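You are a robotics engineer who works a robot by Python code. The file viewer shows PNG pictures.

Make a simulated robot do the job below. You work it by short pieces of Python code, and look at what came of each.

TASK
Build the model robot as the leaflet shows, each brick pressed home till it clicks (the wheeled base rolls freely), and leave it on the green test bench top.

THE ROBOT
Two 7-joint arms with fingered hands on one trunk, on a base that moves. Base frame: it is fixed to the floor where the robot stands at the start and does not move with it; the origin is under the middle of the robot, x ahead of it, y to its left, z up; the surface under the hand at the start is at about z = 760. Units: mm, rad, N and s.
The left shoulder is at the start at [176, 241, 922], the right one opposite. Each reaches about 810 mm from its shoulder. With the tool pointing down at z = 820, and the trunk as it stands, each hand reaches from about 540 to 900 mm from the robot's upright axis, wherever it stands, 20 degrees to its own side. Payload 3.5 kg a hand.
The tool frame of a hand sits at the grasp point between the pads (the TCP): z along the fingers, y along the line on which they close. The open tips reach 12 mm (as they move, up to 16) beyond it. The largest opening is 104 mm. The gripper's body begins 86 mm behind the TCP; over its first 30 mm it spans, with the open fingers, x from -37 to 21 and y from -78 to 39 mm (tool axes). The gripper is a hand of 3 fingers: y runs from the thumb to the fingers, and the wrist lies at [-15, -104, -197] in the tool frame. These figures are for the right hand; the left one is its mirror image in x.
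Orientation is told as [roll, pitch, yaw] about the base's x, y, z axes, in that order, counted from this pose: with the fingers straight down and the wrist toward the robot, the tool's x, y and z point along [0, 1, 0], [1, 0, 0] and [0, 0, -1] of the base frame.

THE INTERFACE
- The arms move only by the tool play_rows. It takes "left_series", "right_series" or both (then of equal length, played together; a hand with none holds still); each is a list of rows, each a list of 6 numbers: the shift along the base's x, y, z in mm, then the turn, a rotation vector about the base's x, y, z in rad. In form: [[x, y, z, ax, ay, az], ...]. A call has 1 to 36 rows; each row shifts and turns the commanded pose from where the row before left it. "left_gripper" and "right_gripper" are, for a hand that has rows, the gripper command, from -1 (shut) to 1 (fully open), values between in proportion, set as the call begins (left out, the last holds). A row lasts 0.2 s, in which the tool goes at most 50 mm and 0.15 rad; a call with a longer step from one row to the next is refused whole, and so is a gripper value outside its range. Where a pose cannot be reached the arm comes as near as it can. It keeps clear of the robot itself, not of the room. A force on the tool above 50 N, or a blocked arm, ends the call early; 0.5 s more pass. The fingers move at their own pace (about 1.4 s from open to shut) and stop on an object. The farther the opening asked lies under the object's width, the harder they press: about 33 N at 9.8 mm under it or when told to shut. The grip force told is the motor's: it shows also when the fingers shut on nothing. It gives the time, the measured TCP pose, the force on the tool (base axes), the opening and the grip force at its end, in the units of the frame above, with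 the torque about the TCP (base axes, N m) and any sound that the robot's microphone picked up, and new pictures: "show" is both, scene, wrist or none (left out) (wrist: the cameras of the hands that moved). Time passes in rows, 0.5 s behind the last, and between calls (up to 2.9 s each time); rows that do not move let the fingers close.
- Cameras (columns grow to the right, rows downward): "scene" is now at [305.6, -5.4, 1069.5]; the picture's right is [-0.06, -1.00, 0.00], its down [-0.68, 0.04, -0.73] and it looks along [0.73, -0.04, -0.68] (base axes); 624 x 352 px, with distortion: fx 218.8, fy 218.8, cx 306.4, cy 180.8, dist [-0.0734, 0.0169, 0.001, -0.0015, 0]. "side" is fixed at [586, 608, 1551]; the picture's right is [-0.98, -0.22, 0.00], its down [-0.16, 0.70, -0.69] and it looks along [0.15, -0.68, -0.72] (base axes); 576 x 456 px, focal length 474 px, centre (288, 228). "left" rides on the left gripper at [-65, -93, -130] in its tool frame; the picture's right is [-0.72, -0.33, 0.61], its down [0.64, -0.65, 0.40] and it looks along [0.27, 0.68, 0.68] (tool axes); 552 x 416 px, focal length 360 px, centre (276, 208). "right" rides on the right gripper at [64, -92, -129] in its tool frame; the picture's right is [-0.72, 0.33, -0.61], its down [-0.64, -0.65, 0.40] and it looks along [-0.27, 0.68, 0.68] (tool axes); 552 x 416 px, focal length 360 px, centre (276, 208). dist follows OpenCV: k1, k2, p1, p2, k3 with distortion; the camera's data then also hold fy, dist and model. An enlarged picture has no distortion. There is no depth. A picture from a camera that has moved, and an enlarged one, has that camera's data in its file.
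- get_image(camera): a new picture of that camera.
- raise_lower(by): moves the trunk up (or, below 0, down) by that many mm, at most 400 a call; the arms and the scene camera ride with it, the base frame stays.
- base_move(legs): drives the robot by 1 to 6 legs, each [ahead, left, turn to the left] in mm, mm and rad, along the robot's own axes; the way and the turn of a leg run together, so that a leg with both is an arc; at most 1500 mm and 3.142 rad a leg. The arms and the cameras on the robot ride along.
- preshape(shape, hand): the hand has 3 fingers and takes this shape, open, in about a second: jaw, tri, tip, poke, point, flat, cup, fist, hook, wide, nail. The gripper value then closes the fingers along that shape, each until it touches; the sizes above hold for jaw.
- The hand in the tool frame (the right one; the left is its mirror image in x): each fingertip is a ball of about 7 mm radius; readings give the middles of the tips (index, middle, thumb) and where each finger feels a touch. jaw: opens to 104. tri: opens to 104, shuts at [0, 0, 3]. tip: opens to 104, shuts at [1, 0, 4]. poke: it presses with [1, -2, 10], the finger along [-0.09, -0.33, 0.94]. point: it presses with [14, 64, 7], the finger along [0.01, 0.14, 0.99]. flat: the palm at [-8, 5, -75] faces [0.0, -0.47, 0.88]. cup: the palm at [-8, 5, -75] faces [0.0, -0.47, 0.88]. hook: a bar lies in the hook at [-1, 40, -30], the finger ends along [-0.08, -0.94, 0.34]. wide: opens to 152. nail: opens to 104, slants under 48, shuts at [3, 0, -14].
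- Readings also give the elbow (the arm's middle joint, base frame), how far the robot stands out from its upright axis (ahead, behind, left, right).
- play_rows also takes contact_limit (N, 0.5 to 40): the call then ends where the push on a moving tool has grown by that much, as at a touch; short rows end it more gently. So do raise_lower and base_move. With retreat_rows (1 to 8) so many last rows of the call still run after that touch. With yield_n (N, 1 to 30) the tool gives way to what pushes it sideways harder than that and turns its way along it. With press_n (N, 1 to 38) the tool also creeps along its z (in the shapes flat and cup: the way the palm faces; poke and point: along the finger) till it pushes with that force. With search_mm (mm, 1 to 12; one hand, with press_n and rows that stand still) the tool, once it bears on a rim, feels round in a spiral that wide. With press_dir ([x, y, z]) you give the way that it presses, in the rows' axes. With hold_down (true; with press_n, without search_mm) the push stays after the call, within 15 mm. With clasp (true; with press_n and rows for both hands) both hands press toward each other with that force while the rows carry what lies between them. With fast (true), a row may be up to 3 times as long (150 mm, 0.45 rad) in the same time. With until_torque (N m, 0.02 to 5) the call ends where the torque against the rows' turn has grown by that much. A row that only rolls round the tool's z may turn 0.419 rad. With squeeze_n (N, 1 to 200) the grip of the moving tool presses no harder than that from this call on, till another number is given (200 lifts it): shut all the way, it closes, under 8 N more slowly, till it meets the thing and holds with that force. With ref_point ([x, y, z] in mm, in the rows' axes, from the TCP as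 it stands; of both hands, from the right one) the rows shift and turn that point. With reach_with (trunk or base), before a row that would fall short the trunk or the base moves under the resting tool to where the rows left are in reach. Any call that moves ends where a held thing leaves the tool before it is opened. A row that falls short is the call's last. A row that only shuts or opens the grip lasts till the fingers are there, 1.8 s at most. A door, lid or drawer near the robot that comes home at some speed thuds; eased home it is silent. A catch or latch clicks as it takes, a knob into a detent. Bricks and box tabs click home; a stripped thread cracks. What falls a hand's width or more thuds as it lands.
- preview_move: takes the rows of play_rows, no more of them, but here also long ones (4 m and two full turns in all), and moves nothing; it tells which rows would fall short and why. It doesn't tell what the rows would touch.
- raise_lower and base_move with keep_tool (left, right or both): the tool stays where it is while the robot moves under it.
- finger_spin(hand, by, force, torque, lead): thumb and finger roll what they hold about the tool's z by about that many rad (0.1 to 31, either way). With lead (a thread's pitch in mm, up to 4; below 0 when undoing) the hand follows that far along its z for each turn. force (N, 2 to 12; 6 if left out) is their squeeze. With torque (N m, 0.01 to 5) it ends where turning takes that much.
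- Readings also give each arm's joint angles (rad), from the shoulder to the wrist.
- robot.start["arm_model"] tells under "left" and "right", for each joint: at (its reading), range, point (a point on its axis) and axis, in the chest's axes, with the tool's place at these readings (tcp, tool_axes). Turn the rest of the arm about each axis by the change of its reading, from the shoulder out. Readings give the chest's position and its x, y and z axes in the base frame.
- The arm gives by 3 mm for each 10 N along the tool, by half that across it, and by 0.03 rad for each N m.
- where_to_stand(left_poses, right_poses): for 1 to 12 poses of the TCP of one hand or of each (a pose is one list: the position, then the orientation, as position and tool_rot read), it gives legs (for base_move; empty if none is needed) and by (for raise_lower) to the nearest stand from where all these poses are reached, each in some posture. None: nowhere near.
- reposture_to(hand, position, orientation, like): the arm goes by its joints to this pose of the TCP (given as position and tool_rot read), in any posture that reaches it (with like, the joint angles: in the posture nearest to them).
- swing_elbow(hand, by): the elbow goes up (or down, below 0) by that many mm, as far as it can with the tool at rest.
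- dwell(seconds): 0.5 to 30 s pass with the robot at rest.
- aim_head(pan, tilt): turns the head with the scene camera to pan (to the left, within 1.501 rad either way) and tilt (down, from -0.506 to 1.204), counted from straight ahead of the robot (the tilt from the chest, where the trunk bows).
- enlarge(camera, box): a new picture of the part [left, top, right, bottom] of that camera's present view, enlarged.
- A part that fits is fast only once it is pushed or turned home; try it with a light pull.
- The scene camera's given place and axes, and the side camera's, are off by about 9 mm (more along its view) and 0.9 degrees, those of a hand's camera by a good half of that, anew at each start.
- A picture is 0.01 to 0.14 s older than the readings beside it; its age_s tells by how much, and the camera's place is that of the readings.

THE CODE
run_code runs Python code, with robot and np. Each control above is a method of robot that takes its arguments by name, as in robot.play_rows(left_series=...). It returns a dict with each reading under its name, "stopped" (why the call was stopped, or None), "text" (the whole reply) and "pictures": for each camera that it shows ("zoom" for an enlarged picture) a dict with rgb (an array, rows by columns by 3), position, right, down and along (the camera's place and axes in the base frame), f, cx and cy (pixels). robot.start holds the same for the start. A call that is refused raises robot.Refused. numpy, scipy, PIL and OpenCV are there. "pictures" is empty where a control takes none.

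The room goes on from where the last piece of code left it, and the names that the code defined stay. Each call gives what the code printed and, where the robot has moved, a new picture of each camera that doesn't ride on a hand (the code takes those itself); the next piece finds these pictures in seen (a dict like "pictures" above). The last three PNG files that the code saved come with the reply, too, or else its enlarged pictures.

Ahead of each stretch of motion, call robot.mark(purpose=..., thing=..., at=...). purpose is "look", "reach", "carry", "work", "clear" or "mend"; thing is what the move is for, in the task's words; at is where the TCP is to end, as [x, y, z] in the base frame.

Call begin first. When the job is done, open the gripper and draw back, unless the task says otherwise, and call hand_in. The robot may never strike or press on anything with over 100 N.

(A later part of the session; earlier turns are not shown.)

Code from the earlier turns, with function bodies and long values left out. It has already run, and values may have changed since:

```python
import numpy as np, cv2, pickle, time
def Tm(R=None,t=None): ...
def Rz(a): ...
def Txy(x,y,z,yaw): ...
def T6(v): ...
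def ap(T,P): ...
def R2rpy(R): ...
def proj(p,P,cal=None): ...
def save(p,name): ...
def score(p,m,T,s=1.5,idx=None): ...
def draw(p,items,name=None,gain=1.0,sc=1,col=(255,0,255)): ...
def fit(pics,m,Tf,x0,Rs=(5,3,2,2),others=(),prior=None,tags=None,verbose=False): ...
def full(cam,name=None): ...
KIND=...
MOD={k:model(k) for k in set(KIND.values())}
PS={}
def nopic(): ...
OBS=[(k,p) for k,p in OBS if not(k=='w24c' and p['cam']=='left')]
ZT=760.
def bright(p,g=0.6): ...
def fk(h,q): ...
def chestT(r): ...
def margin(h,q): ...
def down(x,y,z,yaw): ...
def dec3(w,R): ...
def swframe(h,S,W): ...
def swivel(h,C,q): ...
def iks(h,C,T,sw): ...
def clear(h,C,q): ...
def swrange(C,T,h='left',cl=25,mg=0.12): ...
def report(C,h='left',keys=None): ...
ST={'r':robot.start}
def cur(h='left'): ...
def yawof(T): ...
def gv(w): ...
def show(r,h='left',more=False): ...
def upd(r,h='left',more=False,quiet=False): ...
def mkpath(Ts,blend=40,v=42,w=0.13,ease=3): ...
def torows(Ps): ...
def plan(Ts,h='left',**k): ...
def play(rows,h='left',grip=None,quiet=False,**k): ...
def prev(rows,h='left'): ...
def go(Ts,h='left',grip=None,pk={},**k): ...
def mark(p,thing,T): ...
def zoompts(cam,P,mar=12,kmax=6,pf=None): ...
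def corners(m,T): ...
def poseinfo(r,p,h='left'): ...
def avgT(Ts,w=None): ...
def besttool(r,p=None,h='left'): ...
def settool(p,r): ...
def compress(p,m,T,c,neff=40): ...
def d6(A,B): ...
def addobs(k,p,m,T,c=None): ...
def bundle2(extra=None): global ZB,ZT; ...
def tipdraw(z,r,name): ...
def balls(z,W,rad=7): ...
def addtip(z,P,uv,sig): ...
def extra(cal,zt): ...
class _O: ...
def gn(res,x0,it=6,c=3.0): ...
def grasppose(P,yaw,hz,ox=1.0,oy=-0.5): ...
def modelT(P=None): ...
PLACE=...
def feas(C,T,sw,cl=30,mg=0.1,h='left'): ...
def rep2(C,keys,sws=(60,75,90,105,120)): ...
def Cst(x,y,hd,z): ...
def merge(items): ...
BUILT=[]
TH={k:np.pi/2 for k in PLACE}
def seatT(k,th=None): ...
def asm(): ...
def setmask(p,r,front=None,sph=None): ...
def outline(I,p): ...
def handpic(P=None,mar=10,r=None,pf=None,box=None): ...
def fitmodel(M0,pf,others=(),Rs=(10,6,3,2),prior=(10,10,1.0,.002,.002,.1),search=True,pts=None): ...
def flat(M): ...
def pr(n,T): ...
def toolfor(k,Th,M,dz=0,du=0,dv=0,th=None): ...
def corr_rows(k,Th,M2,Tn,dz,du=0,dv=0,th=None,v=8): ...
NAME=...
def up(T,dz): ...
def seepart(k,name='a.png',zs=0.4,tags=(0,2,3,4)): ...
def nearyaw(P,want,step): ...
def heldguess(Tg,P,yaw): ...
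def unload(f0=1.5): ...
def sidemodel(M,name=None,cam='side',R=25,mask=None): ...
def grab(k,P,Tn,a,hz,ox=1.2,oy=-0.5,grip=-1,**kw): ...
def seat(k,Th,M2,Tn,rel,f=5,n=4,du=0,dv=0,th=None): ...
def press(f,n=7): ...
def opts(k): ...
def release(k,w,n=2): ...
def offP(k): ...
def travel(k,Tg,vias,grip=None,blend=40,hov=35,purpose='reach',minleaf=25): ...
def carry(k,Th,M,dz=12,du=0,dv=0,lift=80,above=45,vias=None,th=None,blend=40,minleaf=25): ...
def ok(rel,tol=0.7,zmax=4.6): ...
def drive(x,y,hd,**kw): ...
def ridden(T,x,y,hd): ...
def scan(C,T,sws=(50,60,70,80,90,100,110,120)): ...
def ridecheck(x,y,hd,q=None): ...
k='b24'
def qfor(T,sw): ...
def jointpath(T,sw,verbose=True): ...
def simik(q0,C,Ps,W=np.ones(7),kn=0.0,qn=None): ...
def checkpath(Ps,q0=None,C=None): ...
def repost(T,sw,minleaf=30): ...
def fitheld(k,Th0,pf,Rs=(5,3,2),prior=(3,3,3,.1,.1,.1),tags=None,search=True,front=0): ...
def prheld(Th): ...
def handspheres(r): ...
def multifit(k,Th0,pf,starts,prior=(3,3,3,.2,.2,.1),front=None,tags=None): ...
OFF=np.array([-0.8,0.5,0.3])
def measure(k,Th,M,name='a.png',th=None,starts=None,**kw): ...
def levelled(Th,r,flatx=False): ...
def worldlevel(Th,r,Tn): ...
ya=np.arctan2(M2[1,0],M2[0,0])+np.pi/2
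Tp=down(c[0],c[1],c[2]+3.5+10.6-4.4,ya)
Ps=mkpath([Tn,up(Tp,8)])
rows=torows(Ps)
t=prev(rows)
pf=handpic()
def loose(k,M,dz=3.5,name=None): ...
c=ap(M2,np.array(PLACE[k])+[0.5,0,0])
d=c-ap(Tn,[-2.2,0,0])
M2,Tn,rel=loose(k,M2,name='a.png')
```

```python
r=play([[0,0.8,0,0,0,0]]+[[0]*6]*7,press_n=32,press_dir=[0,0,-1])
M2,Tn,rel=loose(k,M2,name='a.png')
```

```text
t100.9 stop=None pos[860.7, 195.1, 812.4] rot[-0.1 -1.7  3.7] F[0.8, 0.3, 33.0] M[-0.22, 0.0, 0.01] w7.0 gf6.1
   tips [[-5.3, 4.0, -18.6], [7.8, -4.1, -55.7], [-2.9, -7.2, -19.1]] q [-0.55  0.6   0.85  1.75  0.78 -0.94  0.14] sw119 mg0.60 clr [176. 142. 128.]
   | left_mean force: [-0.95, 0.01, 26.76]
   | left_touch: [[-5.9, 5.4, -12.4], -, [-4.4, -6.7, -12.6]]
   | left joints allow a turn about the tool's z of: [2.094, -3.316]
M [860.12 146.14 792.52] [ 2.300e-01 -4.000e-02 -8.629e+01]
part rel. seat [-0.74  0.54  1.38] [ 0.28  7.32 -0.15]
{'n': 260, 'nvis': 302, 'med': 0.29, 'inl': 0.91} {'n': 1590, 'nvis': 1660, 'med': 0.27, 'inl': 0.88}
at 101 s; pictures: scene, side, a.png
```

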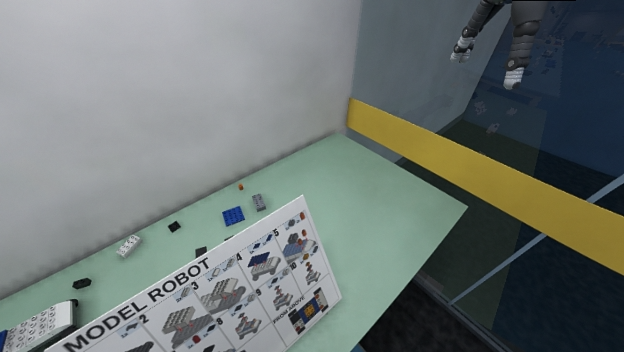

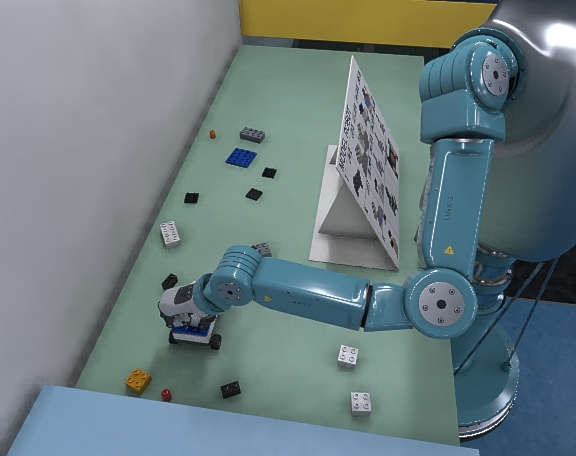

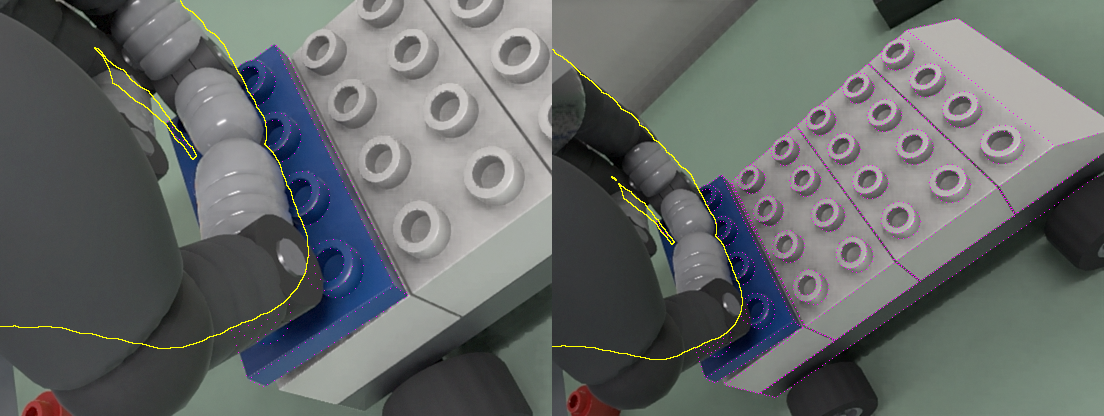

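```python
print('plate centre in tool',ap(np.linalg.inv(Tn),ap(M2,np.array(PLACE[k])+[0,0,10])).round(2))
# wheel hubs, from the first pictures
zc=[p for kk,p in OBS if kk=='base' and p['cam']=='scene'][0]; zl=[p for kk,p in OBS if kk=='base' and p['cam']=='left'][0]
M0=modelT(); I=[]
for z in (zc,zl):
    J=bright(z,0.6).copy()
    for u in (-54,-51,-48,48,51,54):
        uv=proj(z,ap(M0,[u,-48,ZT+15-M0[2,3]])); cv2.circle(J,tuple(np.round(uv).astype(int)),1,(255,0,255),-1)
    I.append(cv2.resize(J,None,fx=1.5,fy=1.5,interpolation=cv2.INTER_CUBIC))
save(I[0],'a.png'); save(I[1],'b.png')
```

```text
plate centre in tool [-1.31 -4.69 -9.48]
at 101 s; pictures: a.png, b.png
```

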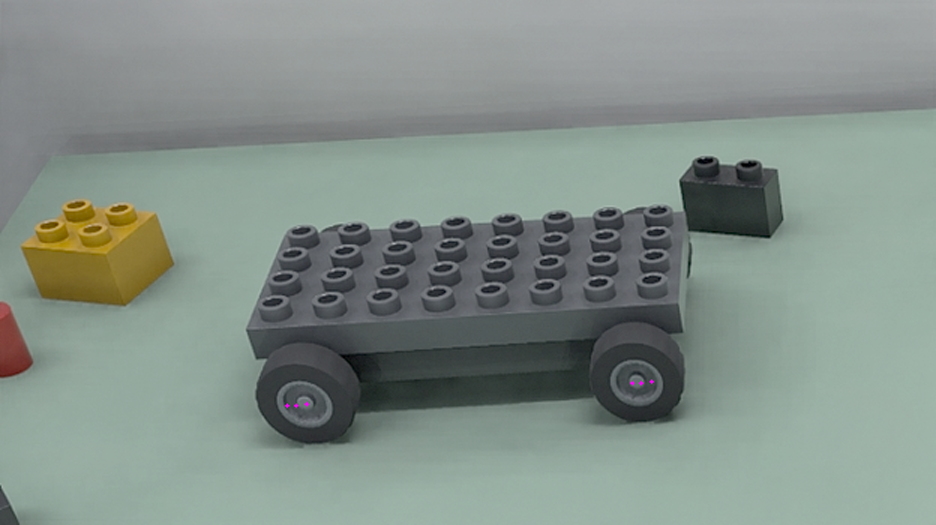

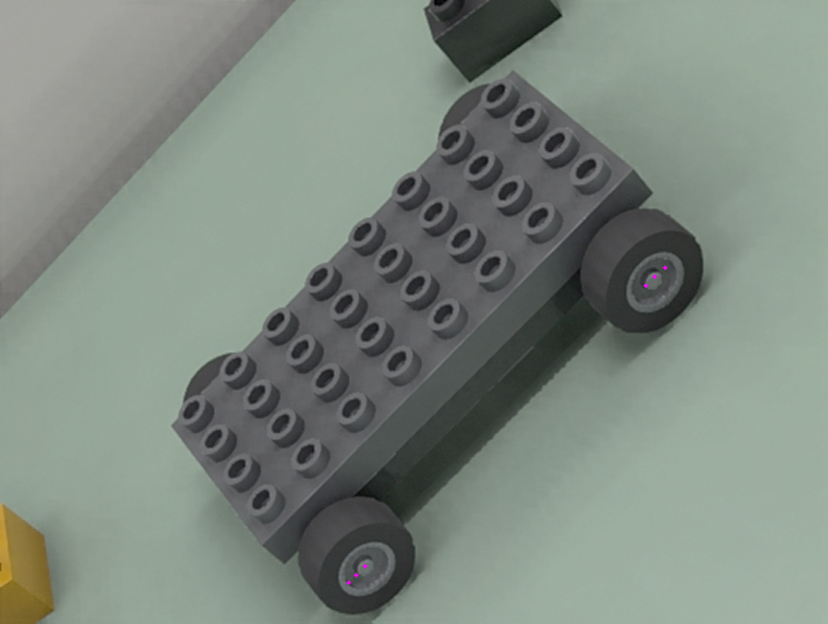

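```python
vx=M2[:3,1]; w=-np.radians(2.5)*vx   # rear side down
print('rear point moves',np.cross(w,-M2[:3,0]*10).round(2))
r=play([np.r_[0,0,0,w]]*2+[[0]*6]*4,press_n=37,press_dir=[0,0,-1],ref_point=[float(x) for x in Tn[:3,:3]@np.array([-5,0,-12.])])
M2,Tn,rel=loose(k,M2,dz=1.5,name='a.png')
```

```text
rear point moves [ 0.   -0.   -0.44]
t102.4 stop=None pos[863.0, 195.3, 809.2] rot[-5.  -1.4  3.8] F[-1.5, -0.8, 37.9] M[-0.25, 0.03, -0.05] w7.4 gf5.8
   tips [[-5.3, 4.0, -18.6], [7.9, -2.9, -59.4], [-2.9, -7.2, -19.1]] q [-0.55  0.61  0.87  1.69  0.92 -0.91  0.07] sw119 mg0.60 clr [176. 140. 119.]
   | left_mean force: [-0.45, -0.09, 35.67]
   | left_touch: [[-5.9, 4.9, -13.5], -, [-6.1, -6.7, -13.6]]
   | left joints allow a turn about the tool's z of: [1.745, -3.142]
   | heard: click
M [860.43 145.86 792.11] [ 1.200e-01 -1.000e-02 -8.639e+01]
part rel. seat [-0.43  0.67 -0.83] [ 0.25  0.04 -0.04]
{'n': 266, 'nvis': 307, 'med': 0.26, 'inl': 0.94} {'n': 1614, 'nvis': 1664, 'med': 0.33, 'inl': 0.87}
at 103 s; pictures: scene, side, a.png
```

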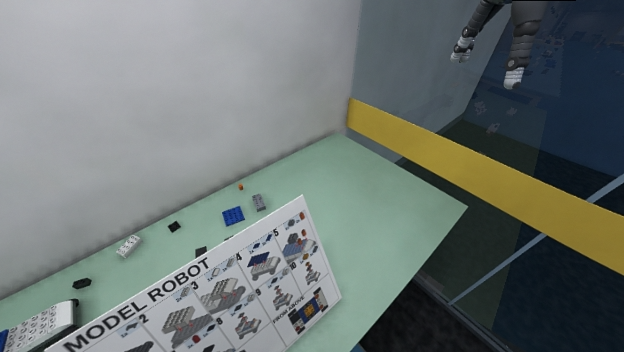

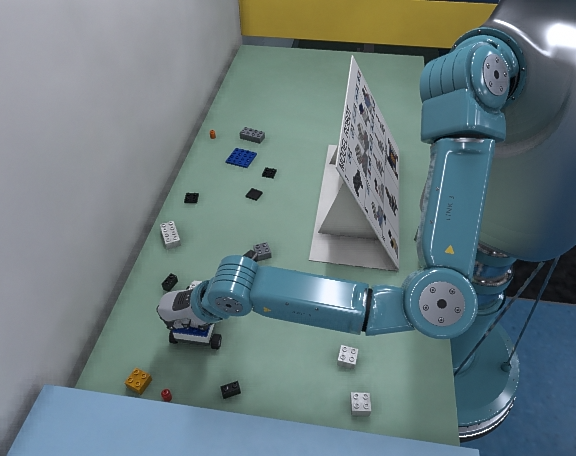

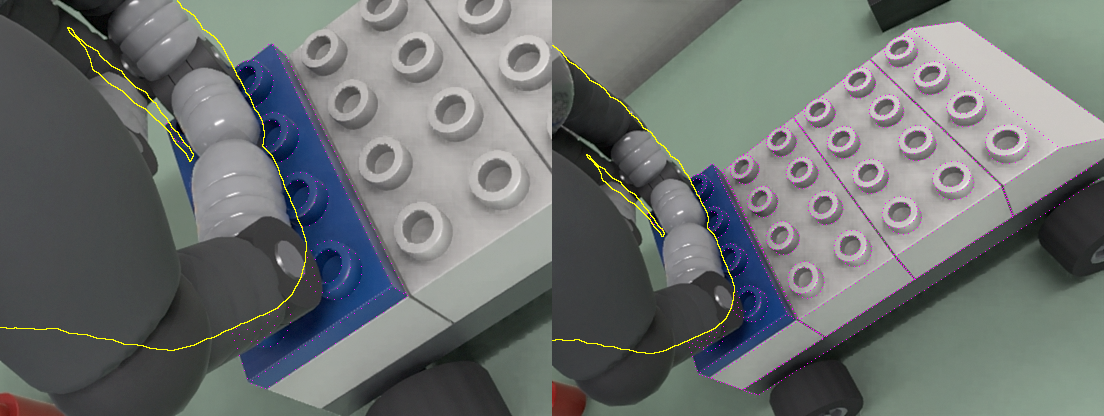

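```python
BUILT.append(k); M=flat(M2)
mark('clear',NAME[k],up(cur(),15))
r=play([[0,0,14,0,0,0],[0,0,20,0,0,0]],quiet=True)
k='b44'; a=nearyaw(PS[k],-9,np.pi/2); Tg=grasppose(offP(k),a,5,ox=-0.8,oy=-1)
T0=cur(); T1=down(880,70,905,np.radians(0))
Ps=plan([up(T0,40),T1],blend=30); print(checkpath(Ps)); mark('reach',NAME[k],Tg)
r=play(torows(Ps),grip=gv(62))
jointpath(up(Tg,45),72)
pf=handpic(); W=ap(pf['tool'],np.array(r['left_fingertips'])[[0,2]]); save(bright(pf,0.8),'a.png')
sc=full('scene'); zc=zoompts('scene',W,pf=sc); save(bright(zc,0.7),'b.png')
zs=zoompts('side',W); save(bright(zs,0.7),'c.png')
```

```text
min leaf 121 wall 131 blue 126 joint margin 0.39; end [120.9, 131.3, 166.7, 0.4, 120.3] maxdq 0.11
t105.5 stop=None pos[879.6, 68.6, 904.8] rot[ 0.2 -0.1  0.2] F[0.3, -0.6, -0.3] M[0.01, 0.0, 0.01] w62.1 gf0.0
   tips [[0.1, 37.8, -3.2], [8.4, -4.8, -47.1], [-0.5, -39.6, -3.4]] q [-0.45  0.81  0.73  2.12  0.68 -1.32  0.56] sw121 mg0.39 clr [121. 131. 166.]
   | left joints allow a turn about the tool's z of: [3.491, -1.047]
q1 [-1.63  2.68  1.17  1.28  0.78 -1.    1.68] margin -0.48 min clr [ 94. -25. 166.] path [[879, 69, 905], [937, 118, 947], [1006, 83, 982], [1053, -30, 972], [1038, -191, 906], [933, -359, 809]]
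at 105 s; pictures: scene, side, a.png, b.png, c.png
```

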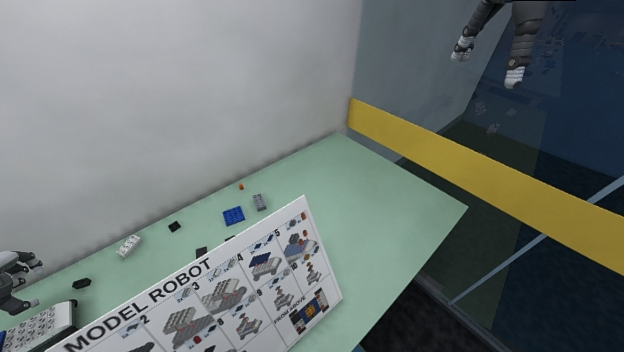

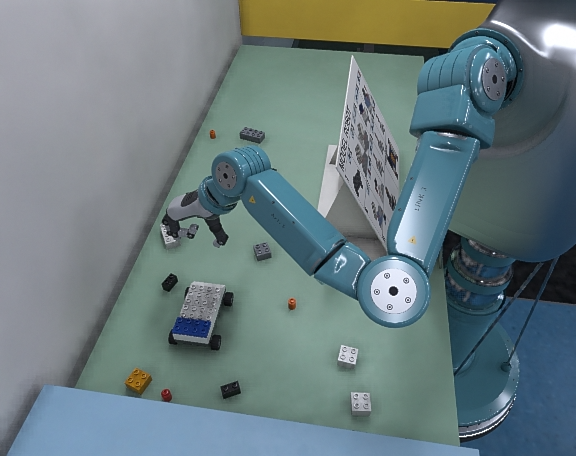

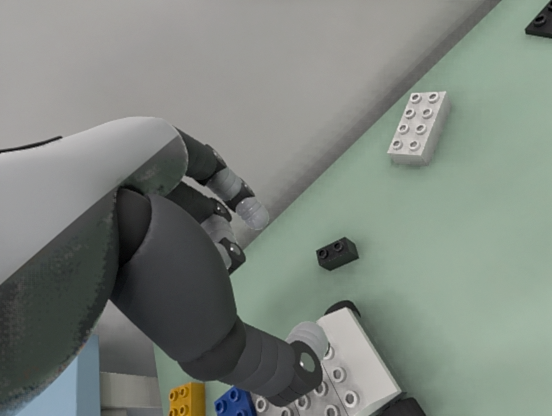

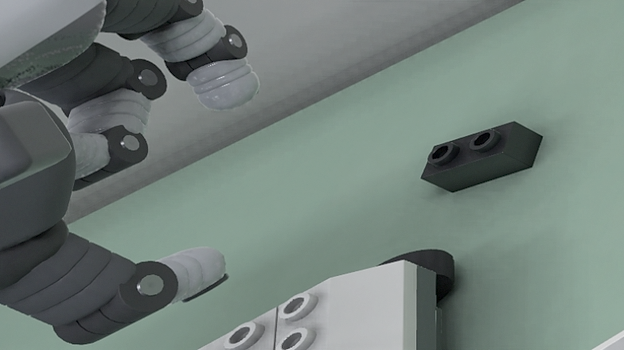

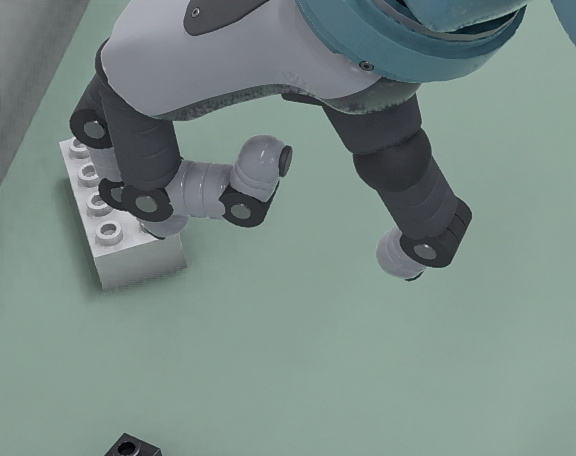

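```python
def qfor(T,sw):
    r=ST['r']; C=chestT(r); q0=np.array(r['left_joint angles']); c=iks('left',C,T,np.radians(sw))
    return min(c,key=lambda a:np.abs(a-q0).sum()+(100 if margin('left',a)<0.03 else 0)+(20 if a[1]>np.pi/2 else 0))
Tg=grasppose(offP(k),a,4.5,ox=0.8,oy=-1)
jointpath(up(Tg,40),75)
for via in (down(890,-120,930,a),down(900,-200,920,a)):
    Ps=plan([via]); print(checkpath(Ps),prev(torows(Ps)))
nopic()
```

```text
q1 [ 1.46  0.46 -1.92  1.26  0.75 -1.01  1.66] margin 0.65 min clr [  1. 105. 164.] path [[879, 69, 905], [871, -91, 827], [838, -249, 797], [803, -354, 783], [822, -387, 772], [933, -360, 804]]
min leaf 76 wall 131 blue 168 joint margin 0.32; end [76.1, 132.7, 216.3, 0.3, 123.0] maxdq 0.20 every row is in reach
min leaf 40 wall 128 blue 168 joint margin 0.33; end [40.1, 127.8, 263.8, 0.3, 132.9] maxdq 0.20 every row is in reach
at 105 s; pictures: scene, side, z.png
```

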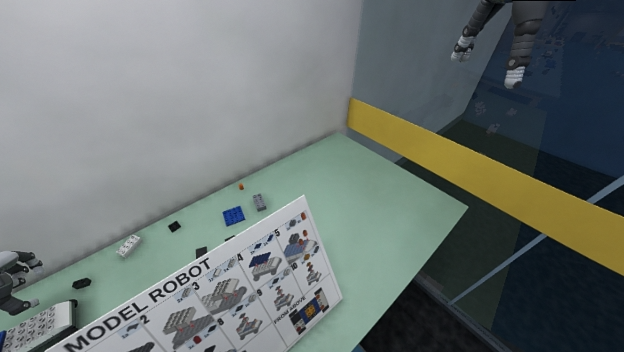

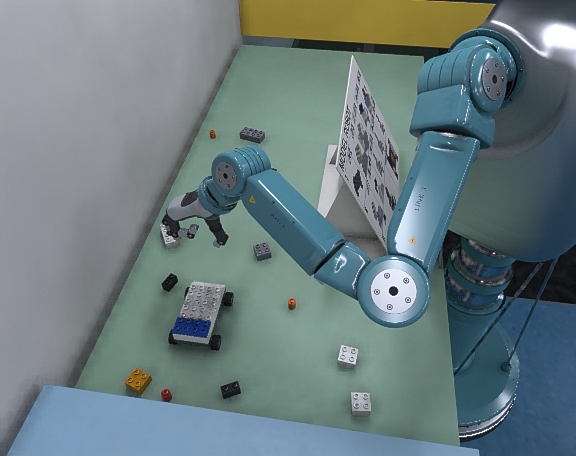

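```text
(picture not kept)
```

```python
def jointpath(T,sw,verbose=True,q0=None):
    r=ST['r']; C=chestT(r); q0=np.array(r['left_joint angles'] if q0 is None else q0)
    c=iks('left',C,T,np.radians(sw)); q1=min(c,key=lambda a:np.abs(a-q0).sum()+(100 if margin('left',a)<0.03 else 0)+(20 if a[1]>np.pi/2 else 0)); cl=[];P=[]
    for s in np.linspace(0,1,11):
        q=q0+s*(q1-q0); cl.append(clear('left',C,q)); P.append((C@fk('left',q)[0])[:3,3])
    if verbose: print('q1',q1.round(2),'margin %.2f'%margin('left',q1),'min clr',np.min(cl,0).round(0),'path',np.round(P[::2]).astype(int).tolist())
    return q1,np.min(cl,0),np.array(P)
for via in (down(900,-60,915,a),down(905,-100,920,a),down(910,-140,925,a)):
    Ps=plan([via]); q=simik(r['left_joint angles'],chestT(r),Ps)[-1]; print(via[:3,3],checkpath(Ps),q.round(2)); jointpath(up(Tg,40),72,q0=q)
nopic()
```

```text
[900. -60. 915.] min leaf 99 wall 119 blue 168 joint margin 0.36; end [99.3, 118.8, 197.0, 0.4, 118.6] maxdq 0.14 [-0.03  0.99  0.19  2.13  0.62 -1.4   0.77]
q1 [ 1.49  0.45 -1.97  1.26  0.78 -0.99  1.68] margin 0.59 min clr [ 19. 105. 197.] path [[900, -59, 915], [878, -165, 852], [845, -268, 813], [823, -339, 787], [845, -367, 775], [933, -360, 804]]
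[ 905. -100.  920.] min leaf 86 wall 116 blue 168 joint margin 0.36; end [86.3, 116.4, 210.6, 0.4, 121.6] maxdq 0.18 [ 0.19  0.96 -0.02  2.11  0.57 -1.48  0.83]
q1 [ 1.49  0.45 -1.97  1.26  0.78 -0.99  1.68] margin 0.59 min clr [ 26. 105. 211.] path [[905, -99, 920], [882, -199, 865], [852, -286, 827], [835, -344, 799], [857, -366, 784], [933, -360, 804]]
[ 910. -140.  925.] min leaf 72 wall 114 blue 168 joint margin 0.35; end [71.7, 113.9, 230.1, 0.4, 126.2] maxdq 0.19 [ 0.38  0.88 -0.18  2.07  0.5  -1.57  0.85]
q1 [ 1.49  0.45 -1.97  1.26  0.78 -0.99  1.68] margin 0.59 min clr [ 26. 105. 230.] path [[910, -139, 925], [886, -234, 878], [858, -310, 842], [845, -355, 811], [866, -370, 793], [933, -360, 804]]
at 105 s; pictures: z.png
```

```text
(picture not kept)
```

```python
C=chestT(r)
for via in (down(905,-100,920,a),down(915,-150,925,a)):
    Ps=plan([via]); q=simik(r['left_joint angles'],C,Ps)[-1]; s0=np.degrees(swivel('left',C,q)); z0=ap(C,fk('left',q)[1][3])[2]; print(via[:3,3],round(s0))
    for sw in (110,100,90,80,70,60):
        q=min(iks('left',C,via,np.radians(sw)),key=lambda x:np.abs(x-q).sum())
        print('  ',sw,q.round(2),'dz %.0f'%(ap(C,fk('left',q)[1][3])[2]-z0),'m %.2f'%margin('left',q),'|',checkpath(mkpath([via,up(Tg,60),Tg]),q0=q) if sw<=90 else '')
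nopic()
```

```text
[ 905. -100.  920.] 122
   110 [ 0.22  1.13 -0.16  2.11  0.63 -1.38  0.98] dz 41 m 0.41 | 
   100 [ 0.33  1.27 -0.35  2.11  0.68 -1.28  1.11] dz 80 m 0.41 | 
   90 [ 0.66  1.4  -0.78  2.11  0.72 -1.18  1.24] dz 119 m 0.41 | min leaf -13 wall 105 blue 274 joint margin 0.42; end [-13.4, 104.9, 401.7, 0.8, 121.7] maxdq 0.16
   80 [ 1.64  1.44 -1.84  2.11  0.74 -1.08  1.36] dz 159 m 0.41 | min leaf 59 wall 105 blue 334 joint margin 0.42; end [59.5, 104.9, 449.0, 0.7, 79.2] maxdq 0.16
   70 [ 2.32  1.35 -2.6   2.11  0.75 -0.97  1.5 ] dz 198 m -0.04 | min leaf 94 wall 105 blue 384 joint margin -0.03; end [94.3, 104.9, 453.0, 0.3, 52.7] maxdq 0.16
   60 [ 2.52  1.21 -2.89  2.11  0.73 -0.87  1.64] dz 234 m -0.32 | min leaf 96 wall 105 blue 421 joint margin -0.27; end [96.4, 104.9, 453.0, 0.1, 45.7] maxdq 0.16
[ 915. -150.  925.] 127
   110 [ 0.6   1.09 -0.54  2.03  0.62 -1.43  1.07] dz 60 m 0.48 | 
   100 [ 0.82  1.2  -0.84  2.03  0.68 -1.34  1.2 ] dz 97 m 0.48 | 
   90 [ 1.21  1.27 -1.3   2.03  0.73 -1.24  1.32] dz 136 m 0.48 | min leaf 24 wall 105 blue 317 joint margin 0.50; end [24.5, 104.9, 419.5, 0.8, 101.0] maxdq 0.15
   80 [ 1.69  1.27 -1.87  2.03  0.77 -1.14  1.44] dz 175 m 0.48 | min leaf 62 wall 105 blue 357 joint margin 0.50; end [62.1, 104.9, 450.4, 0.7, 77.4] maxdq 0.15
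   70 [ 2.07  1.2  -2.32  2.03  0.79 -1.03  1.56] dz 213 m 0.24 | min leaf 86 wall 105 blue 400 joint margin 0.25; end [85.9, 104.9, 453.0, 0.4, 60.0] maxdq 0.15
   60 [ 2.28  1.08 -2.62  2.03  0.8  -0.92  1.69] dz 248 m -0.05 | min leaf 97 wall 105 blue 440 joint margin -0.03; end [96.5, 104.9, 453.0, 0.2, 49.8] maxdq 0.15
at 105 s; pictures: z.png
```

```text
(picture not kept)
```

```python
def swingto(sw):
    r=ST['r']; C=chestT(r); q0=np.array(r['left_joint angles']); T=C@fk('left',q0)[0]
    q=iks('left',C,T,np.radians(sw))[0]; dz=ap(C,fk('left',q)[1][3])[2]-ap(C,fk('left',q0)[1][3])[2]; print('swing',round(dz))
    return upd(robot.swing_elbow(hand='left',by=float(dz)))
via=down(918,-160,925,a); Ps=plan([via]); print(checkpath(Ps))
mark('reach',NAME[k],Tg)
r=play(torows(Ps),grip=gv(58))
r=swingto(78)
print(checkpath(plan([up(Tg,70),Tg])))
nopic()
```

```text
min leaf 65 wall 107 blue 168 joint margin 0.36; end [64.9, 107.2, 244.2, 0.4, 128.6] maxdq 0.20
t107.4 stop=None pos[916.2, -159.0, 924.3] rot[ 0.   0.1 -9.2] F[0.0, 0.0, 1.3] M[-0.03, -0.03, 0.02] w58.3 gf0.1
   tips [[-0.2, 35.8, -5.8], [8.4, -4.8, -47.1], [-0.2, -37.2, -6.7]] q [ 0.46  0.82 -0.24  2.01  0.46 -1.58  0.83] sw129 mg0.42 clr [ 63. 107. 243.]
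   | left joints allow a turn about the tool's z of: [3.665, -0.698]
swing 187
t109.8 stop=None pos[916.2, -158.9, 924.3] rot[-0.1  0.1 -9.2] F[-0.2, 0.4, 0.7] M[0.01, -0.02, 0.0] w58.3 gf0.0
   tips [[-0.2, 35.8, -5.8], [8.4, -4.8, -47.1], [-0.2, -37.2, -6.7]] q [ 1.71  1.24 -1.9   2.01  0.77 -1.13  1.46] sw79 mg0.50 clr [135. 107. 360.]
min leaf 64 wall 103 blue 365 joint margin 0.53; end [64.1, 102.7, 452.3, 0.7, 76.0] maxdq 0.17
at 110 s; pictures: scene, side, z.png
```

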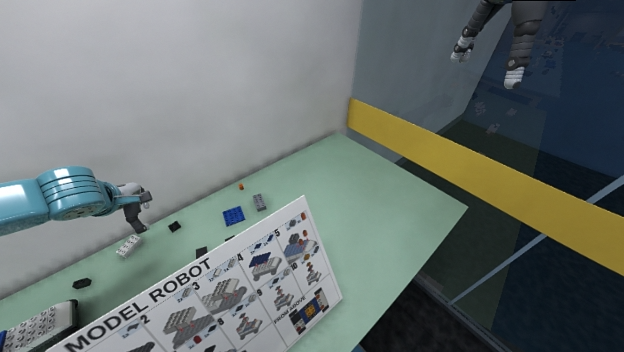

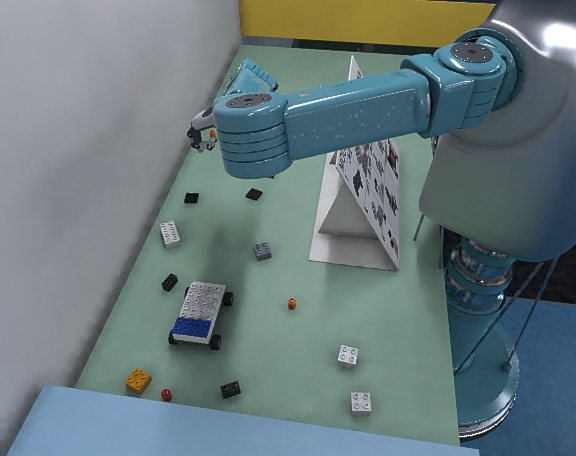

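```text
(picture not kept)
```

```python
r=travel(k,Tg,[up(Tg,65)],hov=24,blend=40)
P,Tn=seepart(k)
```

```text
min leaf 76 wall 103 blue 364 joint margin 0.52; end [75.9, 102.7, 453.3, 0.7, 76.5] maxdq 0.15
t112.0 stop=None pos[935.0, -362.1, 787.3] rot[-0.1  0.1 -9.2] F[-0.4, 0.1, 0.7] M[0.02, -0.02, 0.0] w58.3 gf0.0
   tips [[-0.2, 35.8, -5.8], [8.4, -4.8, -47.1], [-0.2, -37.2, -6.7]] q [ 1.41  0.44 -1.89  1.2   0.72 -0.98  1.64] sw76 mg0.67 clr [ 77. 103. 454.]
   | left joints allow a turn about the tool's z of: [0.698, -0.873]
b44 seen [ 932.3 -358.9  760. ] d [-0.6  1.   0.9] dyaw 0.1 {'n': 608, 'nvis': 618, 'med': 0.25, 'inl': 0.98}
at 112 s; pictures: scene, side, a.png
```

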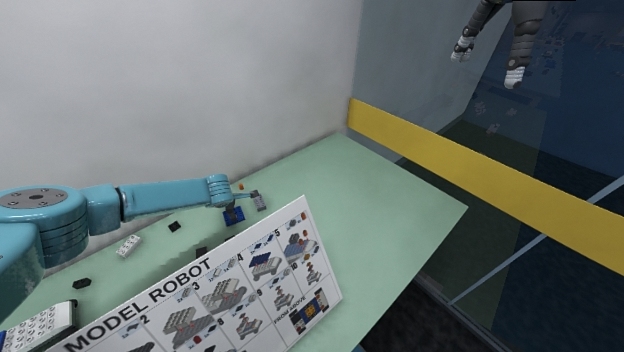

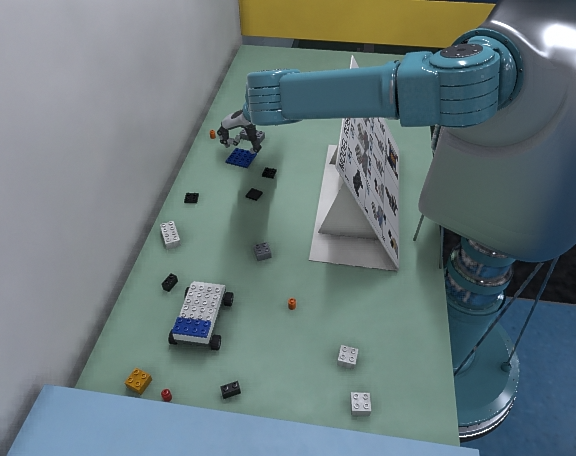

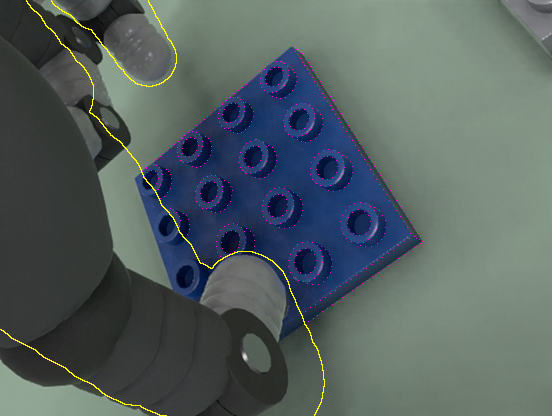

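```python
a=nearyaw(P,-9,np.pi/2); Tg=grasppose(P,a,7.5,ox=0.8,oy=-0.7); P[3]=a
mark('reach',NAME[k],up(Tg,-4))
r=play(torows(mkpath([Tn,Tg],v=11,ease=1)),quiet=True)
r=play([[0]*6]*3,press_n=5,press_dir=[0,0,-1])
pf=handpic(); Th=np.linalg.inv(pf['tool'])@Txy(*P)
Th,z,info=fitheld(k,Th,pf,front=None); prheld(Th); print(info)
save(outline(draw(z,[(MOD['p44'],pf['tool']@Th)],gain=0.7),z),'a.png')
```

```text
t113.6 stop=None pos[931.9, -359.5, 762.9] rot[-0.2 -0.1 -9.3] F[-0.4, 0.3, 3.3] M[-0.01, 0.02, 0.0] w58.3 gf0.0
   tips [[0.6, 36.7, -5.7], [8.4, -4.8, -47.1], [-0.2, -37.2, -6.7]] q [ 1.37  0.41 -1.92  1.13  0.7  -0.93  1.67] sw75 mg0.64 clr [ 67. 106. 453.]
   | left_mean force: [-0.37, 0.18, 1.01]
   | left_touch: [[-0.1, 31.8, -3.2], -, [1.2, -31.8, -2.7]]
   | left joints allow a turn about the tool's z of: [0.698, -0.873]
held: tool xyz [ 1.74 -0.18  3.42] yaw 0.16 tilt about tool x 0.01, tool y 0.37
{'n': 594, 'nvis': 595, 'med': 0.24392564928666777, 'inl': 0.9781144781144782}
at 114 s; pictures: scene, side, a.png
```

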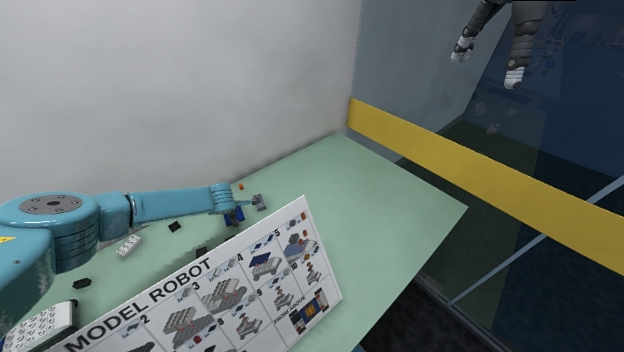

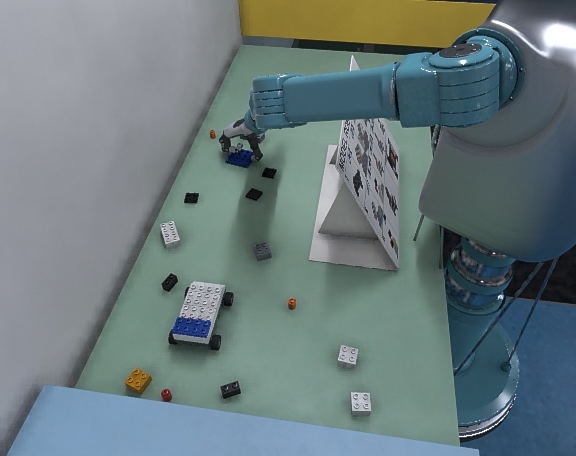

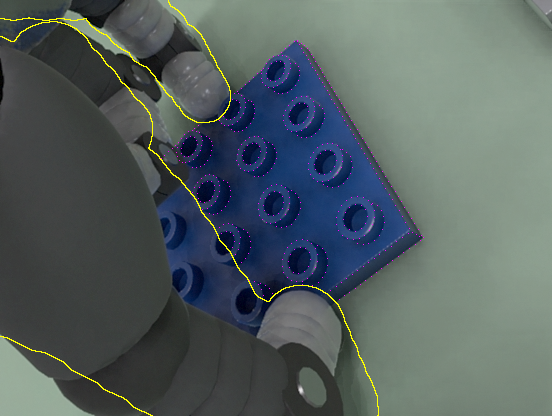

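```python
r=play([[0,0,-0.7,0,0,0]]*2+[[0]*6]*2,grip=-1,squeeze_n=7,press_n=6,press_dir=[0,0,-1])
pf=handpic(); Th=np.linalg.inv(pf['tool'])@Txy(*P)
Th,z,info=fitheld(k,Th,pf,front=None); prheld(Th); print(info)
zs=zoompts('side',corners(MOD['p44'],Txy(*PS[k])))
save(outline(draw(z,[(MOD['p44'],pf['tool']@Th)],gain=0.7),z),'a.png'); save(cv2.resize(bright(zs,0.7)[60:330,120:450],None,fx=2,fy=2,interpolation=cv2.INTER_CUBIC),'b.png')
```

```text
t114.7 stop=None pos[931.8, -359.9, 762.5] rot[-0.1 -0.2 -9.2] F[0.6, 1.0, 6.3] M[0.03, 0.0, -0.02] w57.0 gf5.3
   tips [[-0.5, 34.9, -7.0], [9.1, -2.6, -55.1], [-0.6, -35.7, -7.8]] q [ 1.37  0.41 -1.92  1.13  0.7  -0.93  1.68] sw75 mg0.65 clr [ 66. 107. 453.]
   | left_mean force: [0.47, 0.59, 6.61]
   | left_touch: [[0.2, 32.3, -4.1], -, [-0.5, -32.8, -3.7]]
   | left joints allow a turn about the tool's z of: [0.698, -0.698]
held: tool xyz [ 2.23 -0.13  2.61] yaw 0.17 tilt about tool x 0.20, tool y 0.43
{'n': 571, 'nvis': 571, 'med': 0.24476661590294918, 'inl': 0.9842381786339754}
at 115 s; pictures: scene, side, a.png, b.png
```

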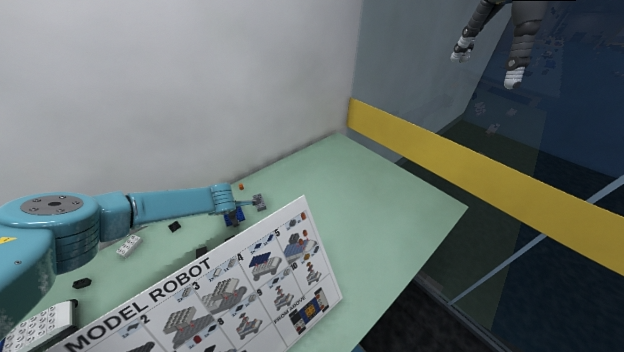

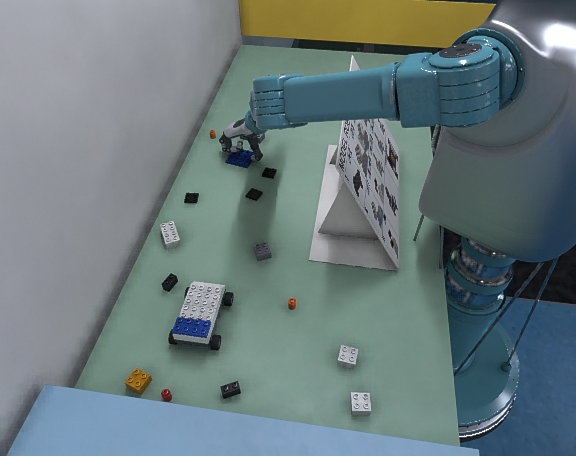

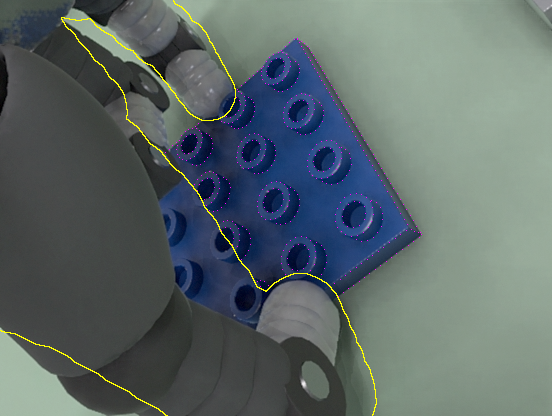

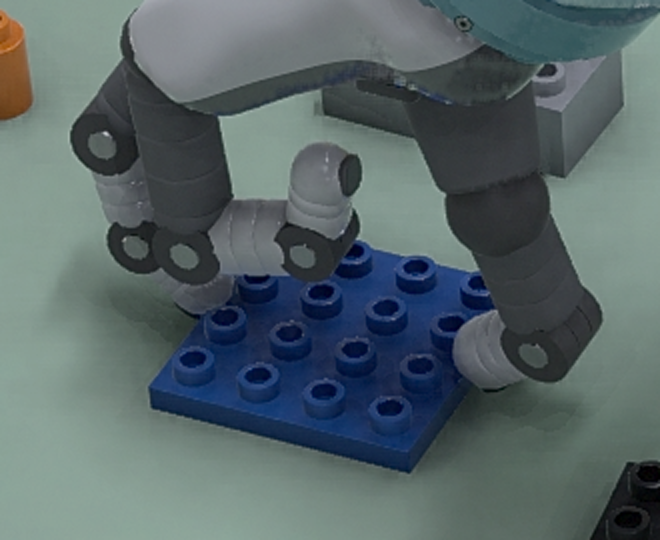

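```python
c=ap(M,PLACE[k]); mark('carry',NAME[k],c)
r=play([[0,0,d,0,0,0] for d in (1.5,1.5,1,1,1.5,3,5,6)])
pf=handpic()
Th2,z,info=multifit(k,Th,pf,[(dz,0,ty) for dz in(0,3,15) for ty in(-10,-5,0,5,10)]); prheld(Th2); print(info); pr('plate',pf['tool']@Th2)
zs=zoompts('side',corners(MOD['p44'],Txy(*PS[k])))
save(outline(draw(z,[(MOD['p44'],pf['tool']@Th2)],gain=0.7),z),'a.png'); save(cv2.resize(bright(zs,0.7)[30:330,120:450],None,fx=2,fy=2,interpolation=cv2.INTER_CUBIC),'b.png')
```

```text
t116.8 stop=None pos[930.7, -359.0, 781.1] rot[-0.1  0.  -9.2] F[-0.6, 1.2, -0.3] M[0.0, -0.01, -0.02] w56.6 gf6.5
   tips [[-0.2, 33.6, -7.1], [9.2, -3.0, -57.6], [0.0, -35.1, -8.3]] q [ 1.4   0.44 -1.91  1.2   0.71 -0.98  1.67] sw76 mg0.66 clr [ 75. 107. 453.]
   | left_touch: [[4.7, 32.2, -1.2], -, [3.4, -32.8, 0.1]]
   | left joints allow a turn about the tool's z of: [0.698, -0.873]
held: tool xyz [ 2.79 -0.32  5.15] yaw -0.07 tilt about tool x 0.31, tool y 3.19
{'n': 579, 'nvis': 578, 'med': 0.24367559642710712, 'inl': 0.9861830742659758}
plate [ 930.87 -356.17  775.98] [ 3.09  0.27 -9.22]
at 117 s; pictures: scene, side, a.png, b.png
```

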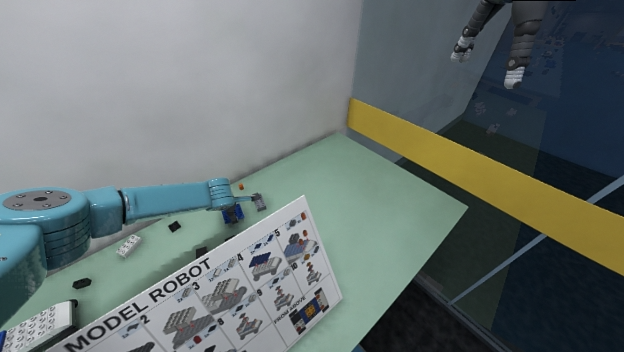

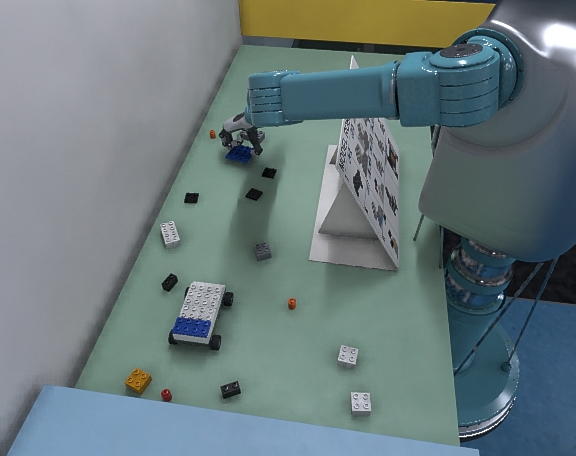

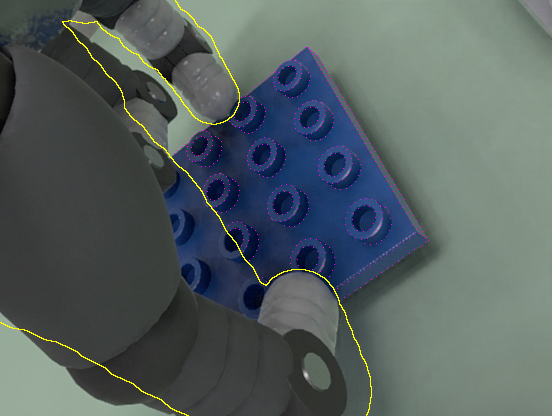

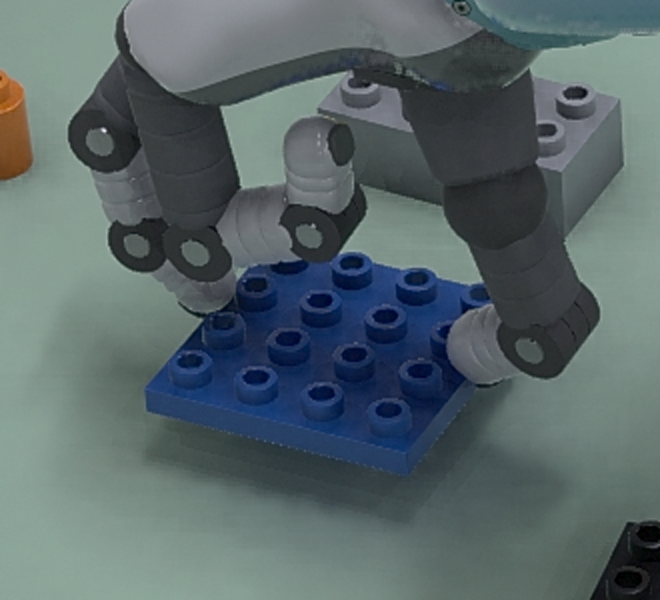

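```python
r=upd(robot.dwell(seconds=2))
pf=handpic()
Th3,z,info=multifit(k,Th2,pf,[(dz,0,ty) for dz in(0,1,16) for ty in(-4,0,4,8)]); prheld(Th3); print(info); pr('plate',pf['tool']@Th3)
nopic()
```

```text
t118.8 stop=None pos[930.7, -359.2, 781.1] rot[-0.1  0.  -9.2] F[-0.1, -1.0, 0.1] M[0.01, -0.03, 0.03] w56.6 gf6.5
   tips [[-0.2, 33.6, -7.1], [9.2, -3.0, -57.6], [0.0, -35.1, -8.3]] q [ 1.4   0.44 -1.91  1.2   0.71 -0.98  1.67] sw76 mg0.66 clr [ 75. 108. 453.]
   | left_mean force: [-0.03, -0.06, -0.22]
   | left_touch: [[4.4, 31.7, -1.1], -, [2.6, -32.4, -0.5]]
held: tool xyz [ 2.79 -0.36  5.08] yaw -0.05 tilt about tool x 0.36, tool y 3.22
{'n': 580, 'nvis': 578, 'med': 0.24750304860784744, 'inl': 0.9793103448275862}
plate [ 930.68 -356.5   776.07] [ 3.12  0.32 -9.24]
at 119 s; pictures: scene, side, z.png
```

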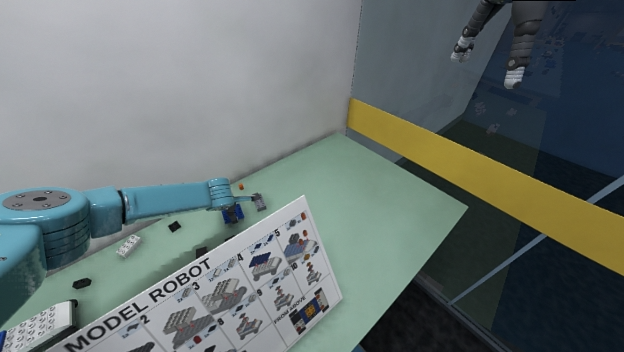

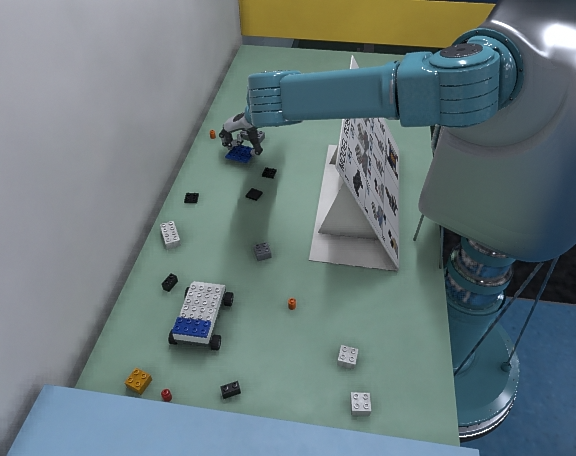

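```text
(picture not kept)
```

```python
Th=Th3; T1=up(cur(),72); T1[0,3]-=25; T1[1,3]+=15
Ps=plan([T1],v=24); print(checkpath(Ps)); q=simik(r['left_joint angles'],chestT(r),Ps)[-1]
print(ridecheck(285,-55,-13,q)); pr('after',ridden(T1,285,-55,-13))
r=play(torows(Ps))
if r['stopped'] is None and r['left_grip_width']>50:
    r=drive(285,-55,-13)
pf=handpic()
Th,z,info=multifit(k,Th,pf,[(dz,0,ty) for dz in(0,1) for ty in(-4,0,4,8)]); prheld(Th); print(info)
Ms=sidemodel(M)
nopic()
```

```text
min leaf 78 wall 110 blue 453 joint margin 0.66; end [91.8, 132.0, 454.0, 0.7, 77.6] maxdq 0.09
[ 92. 107. 274.]
after [905.56  19.89 853.1 ] [1.8000e+02 1.1000e-01 1.0089e+02]
t120.4 stop=None pos[907.4, -345.2, 851.2] rot[-0.1 -0.1 -9.2] F[0.1, -0.2, 0.0] M[0.0, 0.01, 0.01] w56.6 gf7.5
   tips [[-0.2, 33.6, -7.1], [9.2, -3.0, -57.6], [0.0, -35.1, -8.3]] q [ 1.54  0.58 -1.89  1.53  0.74 -1.16  1.7 ] sw77 mg0.68 clr [ 93. 130. 454.]
   | left_touch: [[3.8, 32.4, -0.3], -, [4.6, -31.3, -0.5]]
   | left joints allow a turn about the tool's z of: [0.873, -1.396]
leg [-69. 131.] 0.35
t122.2 stop=None pos[908.9, 19.9, 851.6] rot[-0.1  0.1 10.8] F[-1.4, 0.7, -0.5] M[0.02, 0.0, 0.02] w56.6 gf7.6
   tips [[0.0, 33.5, -6.7], [9.2, -3.0, -57.6], [-0.4, -35.4, -8.1]] q [ 1.54  0.58 -1.89  1.53  0.74 -1.16  1.7 ] sw77 mg0.68 clr [118. 105. 273.]
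   | t: 122.2
   | left_touch: [[3.7, 32.5, -2.1], -, [2.3, -31.2, 0.8]]
   | trunk travel left (down, up): [-305.0, 449.0]
   | robot x, y, heading: [281.2, -51.9, -0.228]
   | stands out: [656.0, 240.0, 457.0, 513.0]
   | chest position: [327.3, -63.3, 1211.4]
   | chest axes: [[0.9665, -0.2254, -0.1227], [0.227, 0.9739, -0.0007], [0.1197, -0.0272, 0.9924]]
   | head pan, tilt: [-0.058, 0.745]
held: tool xyz [ 2.9  -0.15  5.32] yaw -0.02 tilt about tool x 0.23, tool y 4.17
{'n': 573, 'nvis': 579, 'med': 0.24664080805199096, 'inl': 0.9825479930191972}
side M [861.99 147.47 791.3 ] [  0.     0.   -86.43]
{'n': 2280, 'nvis': 2350, 'med': 0.28, 'inl': 0.92}
at 122 s; pictures: scene, side, z.png
```

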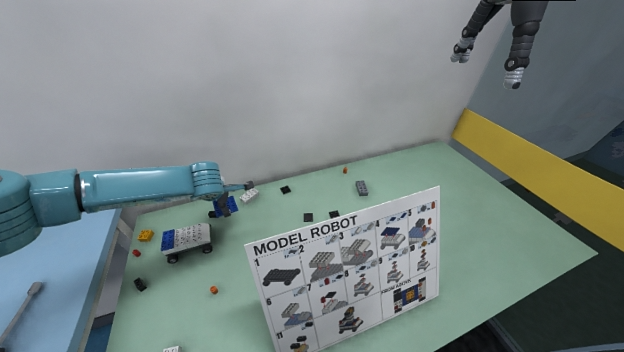

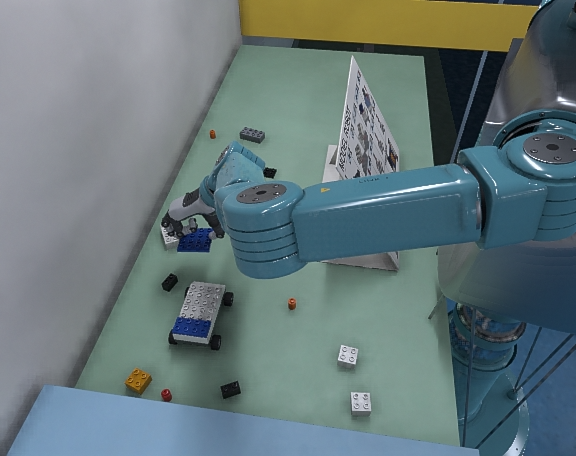

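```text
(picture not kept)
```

```python
M=Tm(None,OFF)@Ms
Tl=worldlevel(Th,r,pf['tool']); Tg=toolfor(k,Tl,M,13,du=1.5); print(np.degrees(R2rpy(Tg[:3,:3])))
Ps=plan([up(Tg,18),Tg],blend=16,v=26); print(checkpath(Ps),simik(r['left_joint angles'],chestT(r),Ps)[-1].round(2)); rows=torows(Ps); t=prev(rows); print(t)
mark('carry',NAME[k],toolfor(k,Tl,M,3.7))
if t.startswith('every'): r=play(rows)
Th,M2,Tn,rel=measure(k,Th,M,starts=[(0,0,ty) for ty in(-3,0,3,6)])
Tl=worldlevel(Th,r,Tn); pr('levelled',np.linalg.inv(M2@Tm(None,PLACE[k]))@Tn@Tl)
```

```text
[-0.08875823 -0.23117909  3.58986257]
min leaf 119 wall 107 blue 183 joint margin 0.58; end [158.0, 143.8, 182.7, 0.6, 72.3] maxdq 0.08 [ 1.53  1.   -1.99  1.83  0.55 -0.96  1.62]
every row is in reach
t124.1 stop=None pos[861.8, 144.4, 829.4] rot[-0.1 -0.2  3.7] F[-0.2, -0.8, 0.3] M[0.04, 0.0, 0.0] w57.0 gf6.9
   tips [[0.0, 33.5, -6.7], [9.2, -3.0, -57.6], [-0.6, -34.7, -8.4]] q [ 1.51  1.01 -1.97  1.83  0.55 -0.96  1.62] sw73 mg0.60 clr [158. 144. 182.]
   | left_touch: [[5.4, 31.6, -1.4], -, [3.0, -31.6, 1.1]]
   | left joints allow a turn about the tool's z of: [0.698, -2.618]
held: tool xyz [ 2.59 -0.03  5.7 ] yaw 0.74 tilt about tool x -0.36, tool y 4.87
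M [860.32 147.24 792.1 ] [ 1.000e-02  5.000e-01 -8.621e+01]
fits {'n': 569, 'nvis': 581, 'med': 0.25, 'inl': 0.98} {'n': 838, 'nvis': 905, 'med': 0.43, 'inl': 0.93}
part rel. seat (u,v,z) [-0.9   0.78 12.54] [0.68 4.31 0.63]
levelled [-0.41  0.77 12.7 ] [-0.51 -0.61 90.62]
at 124 s; pictures: scene, side, a.png
```

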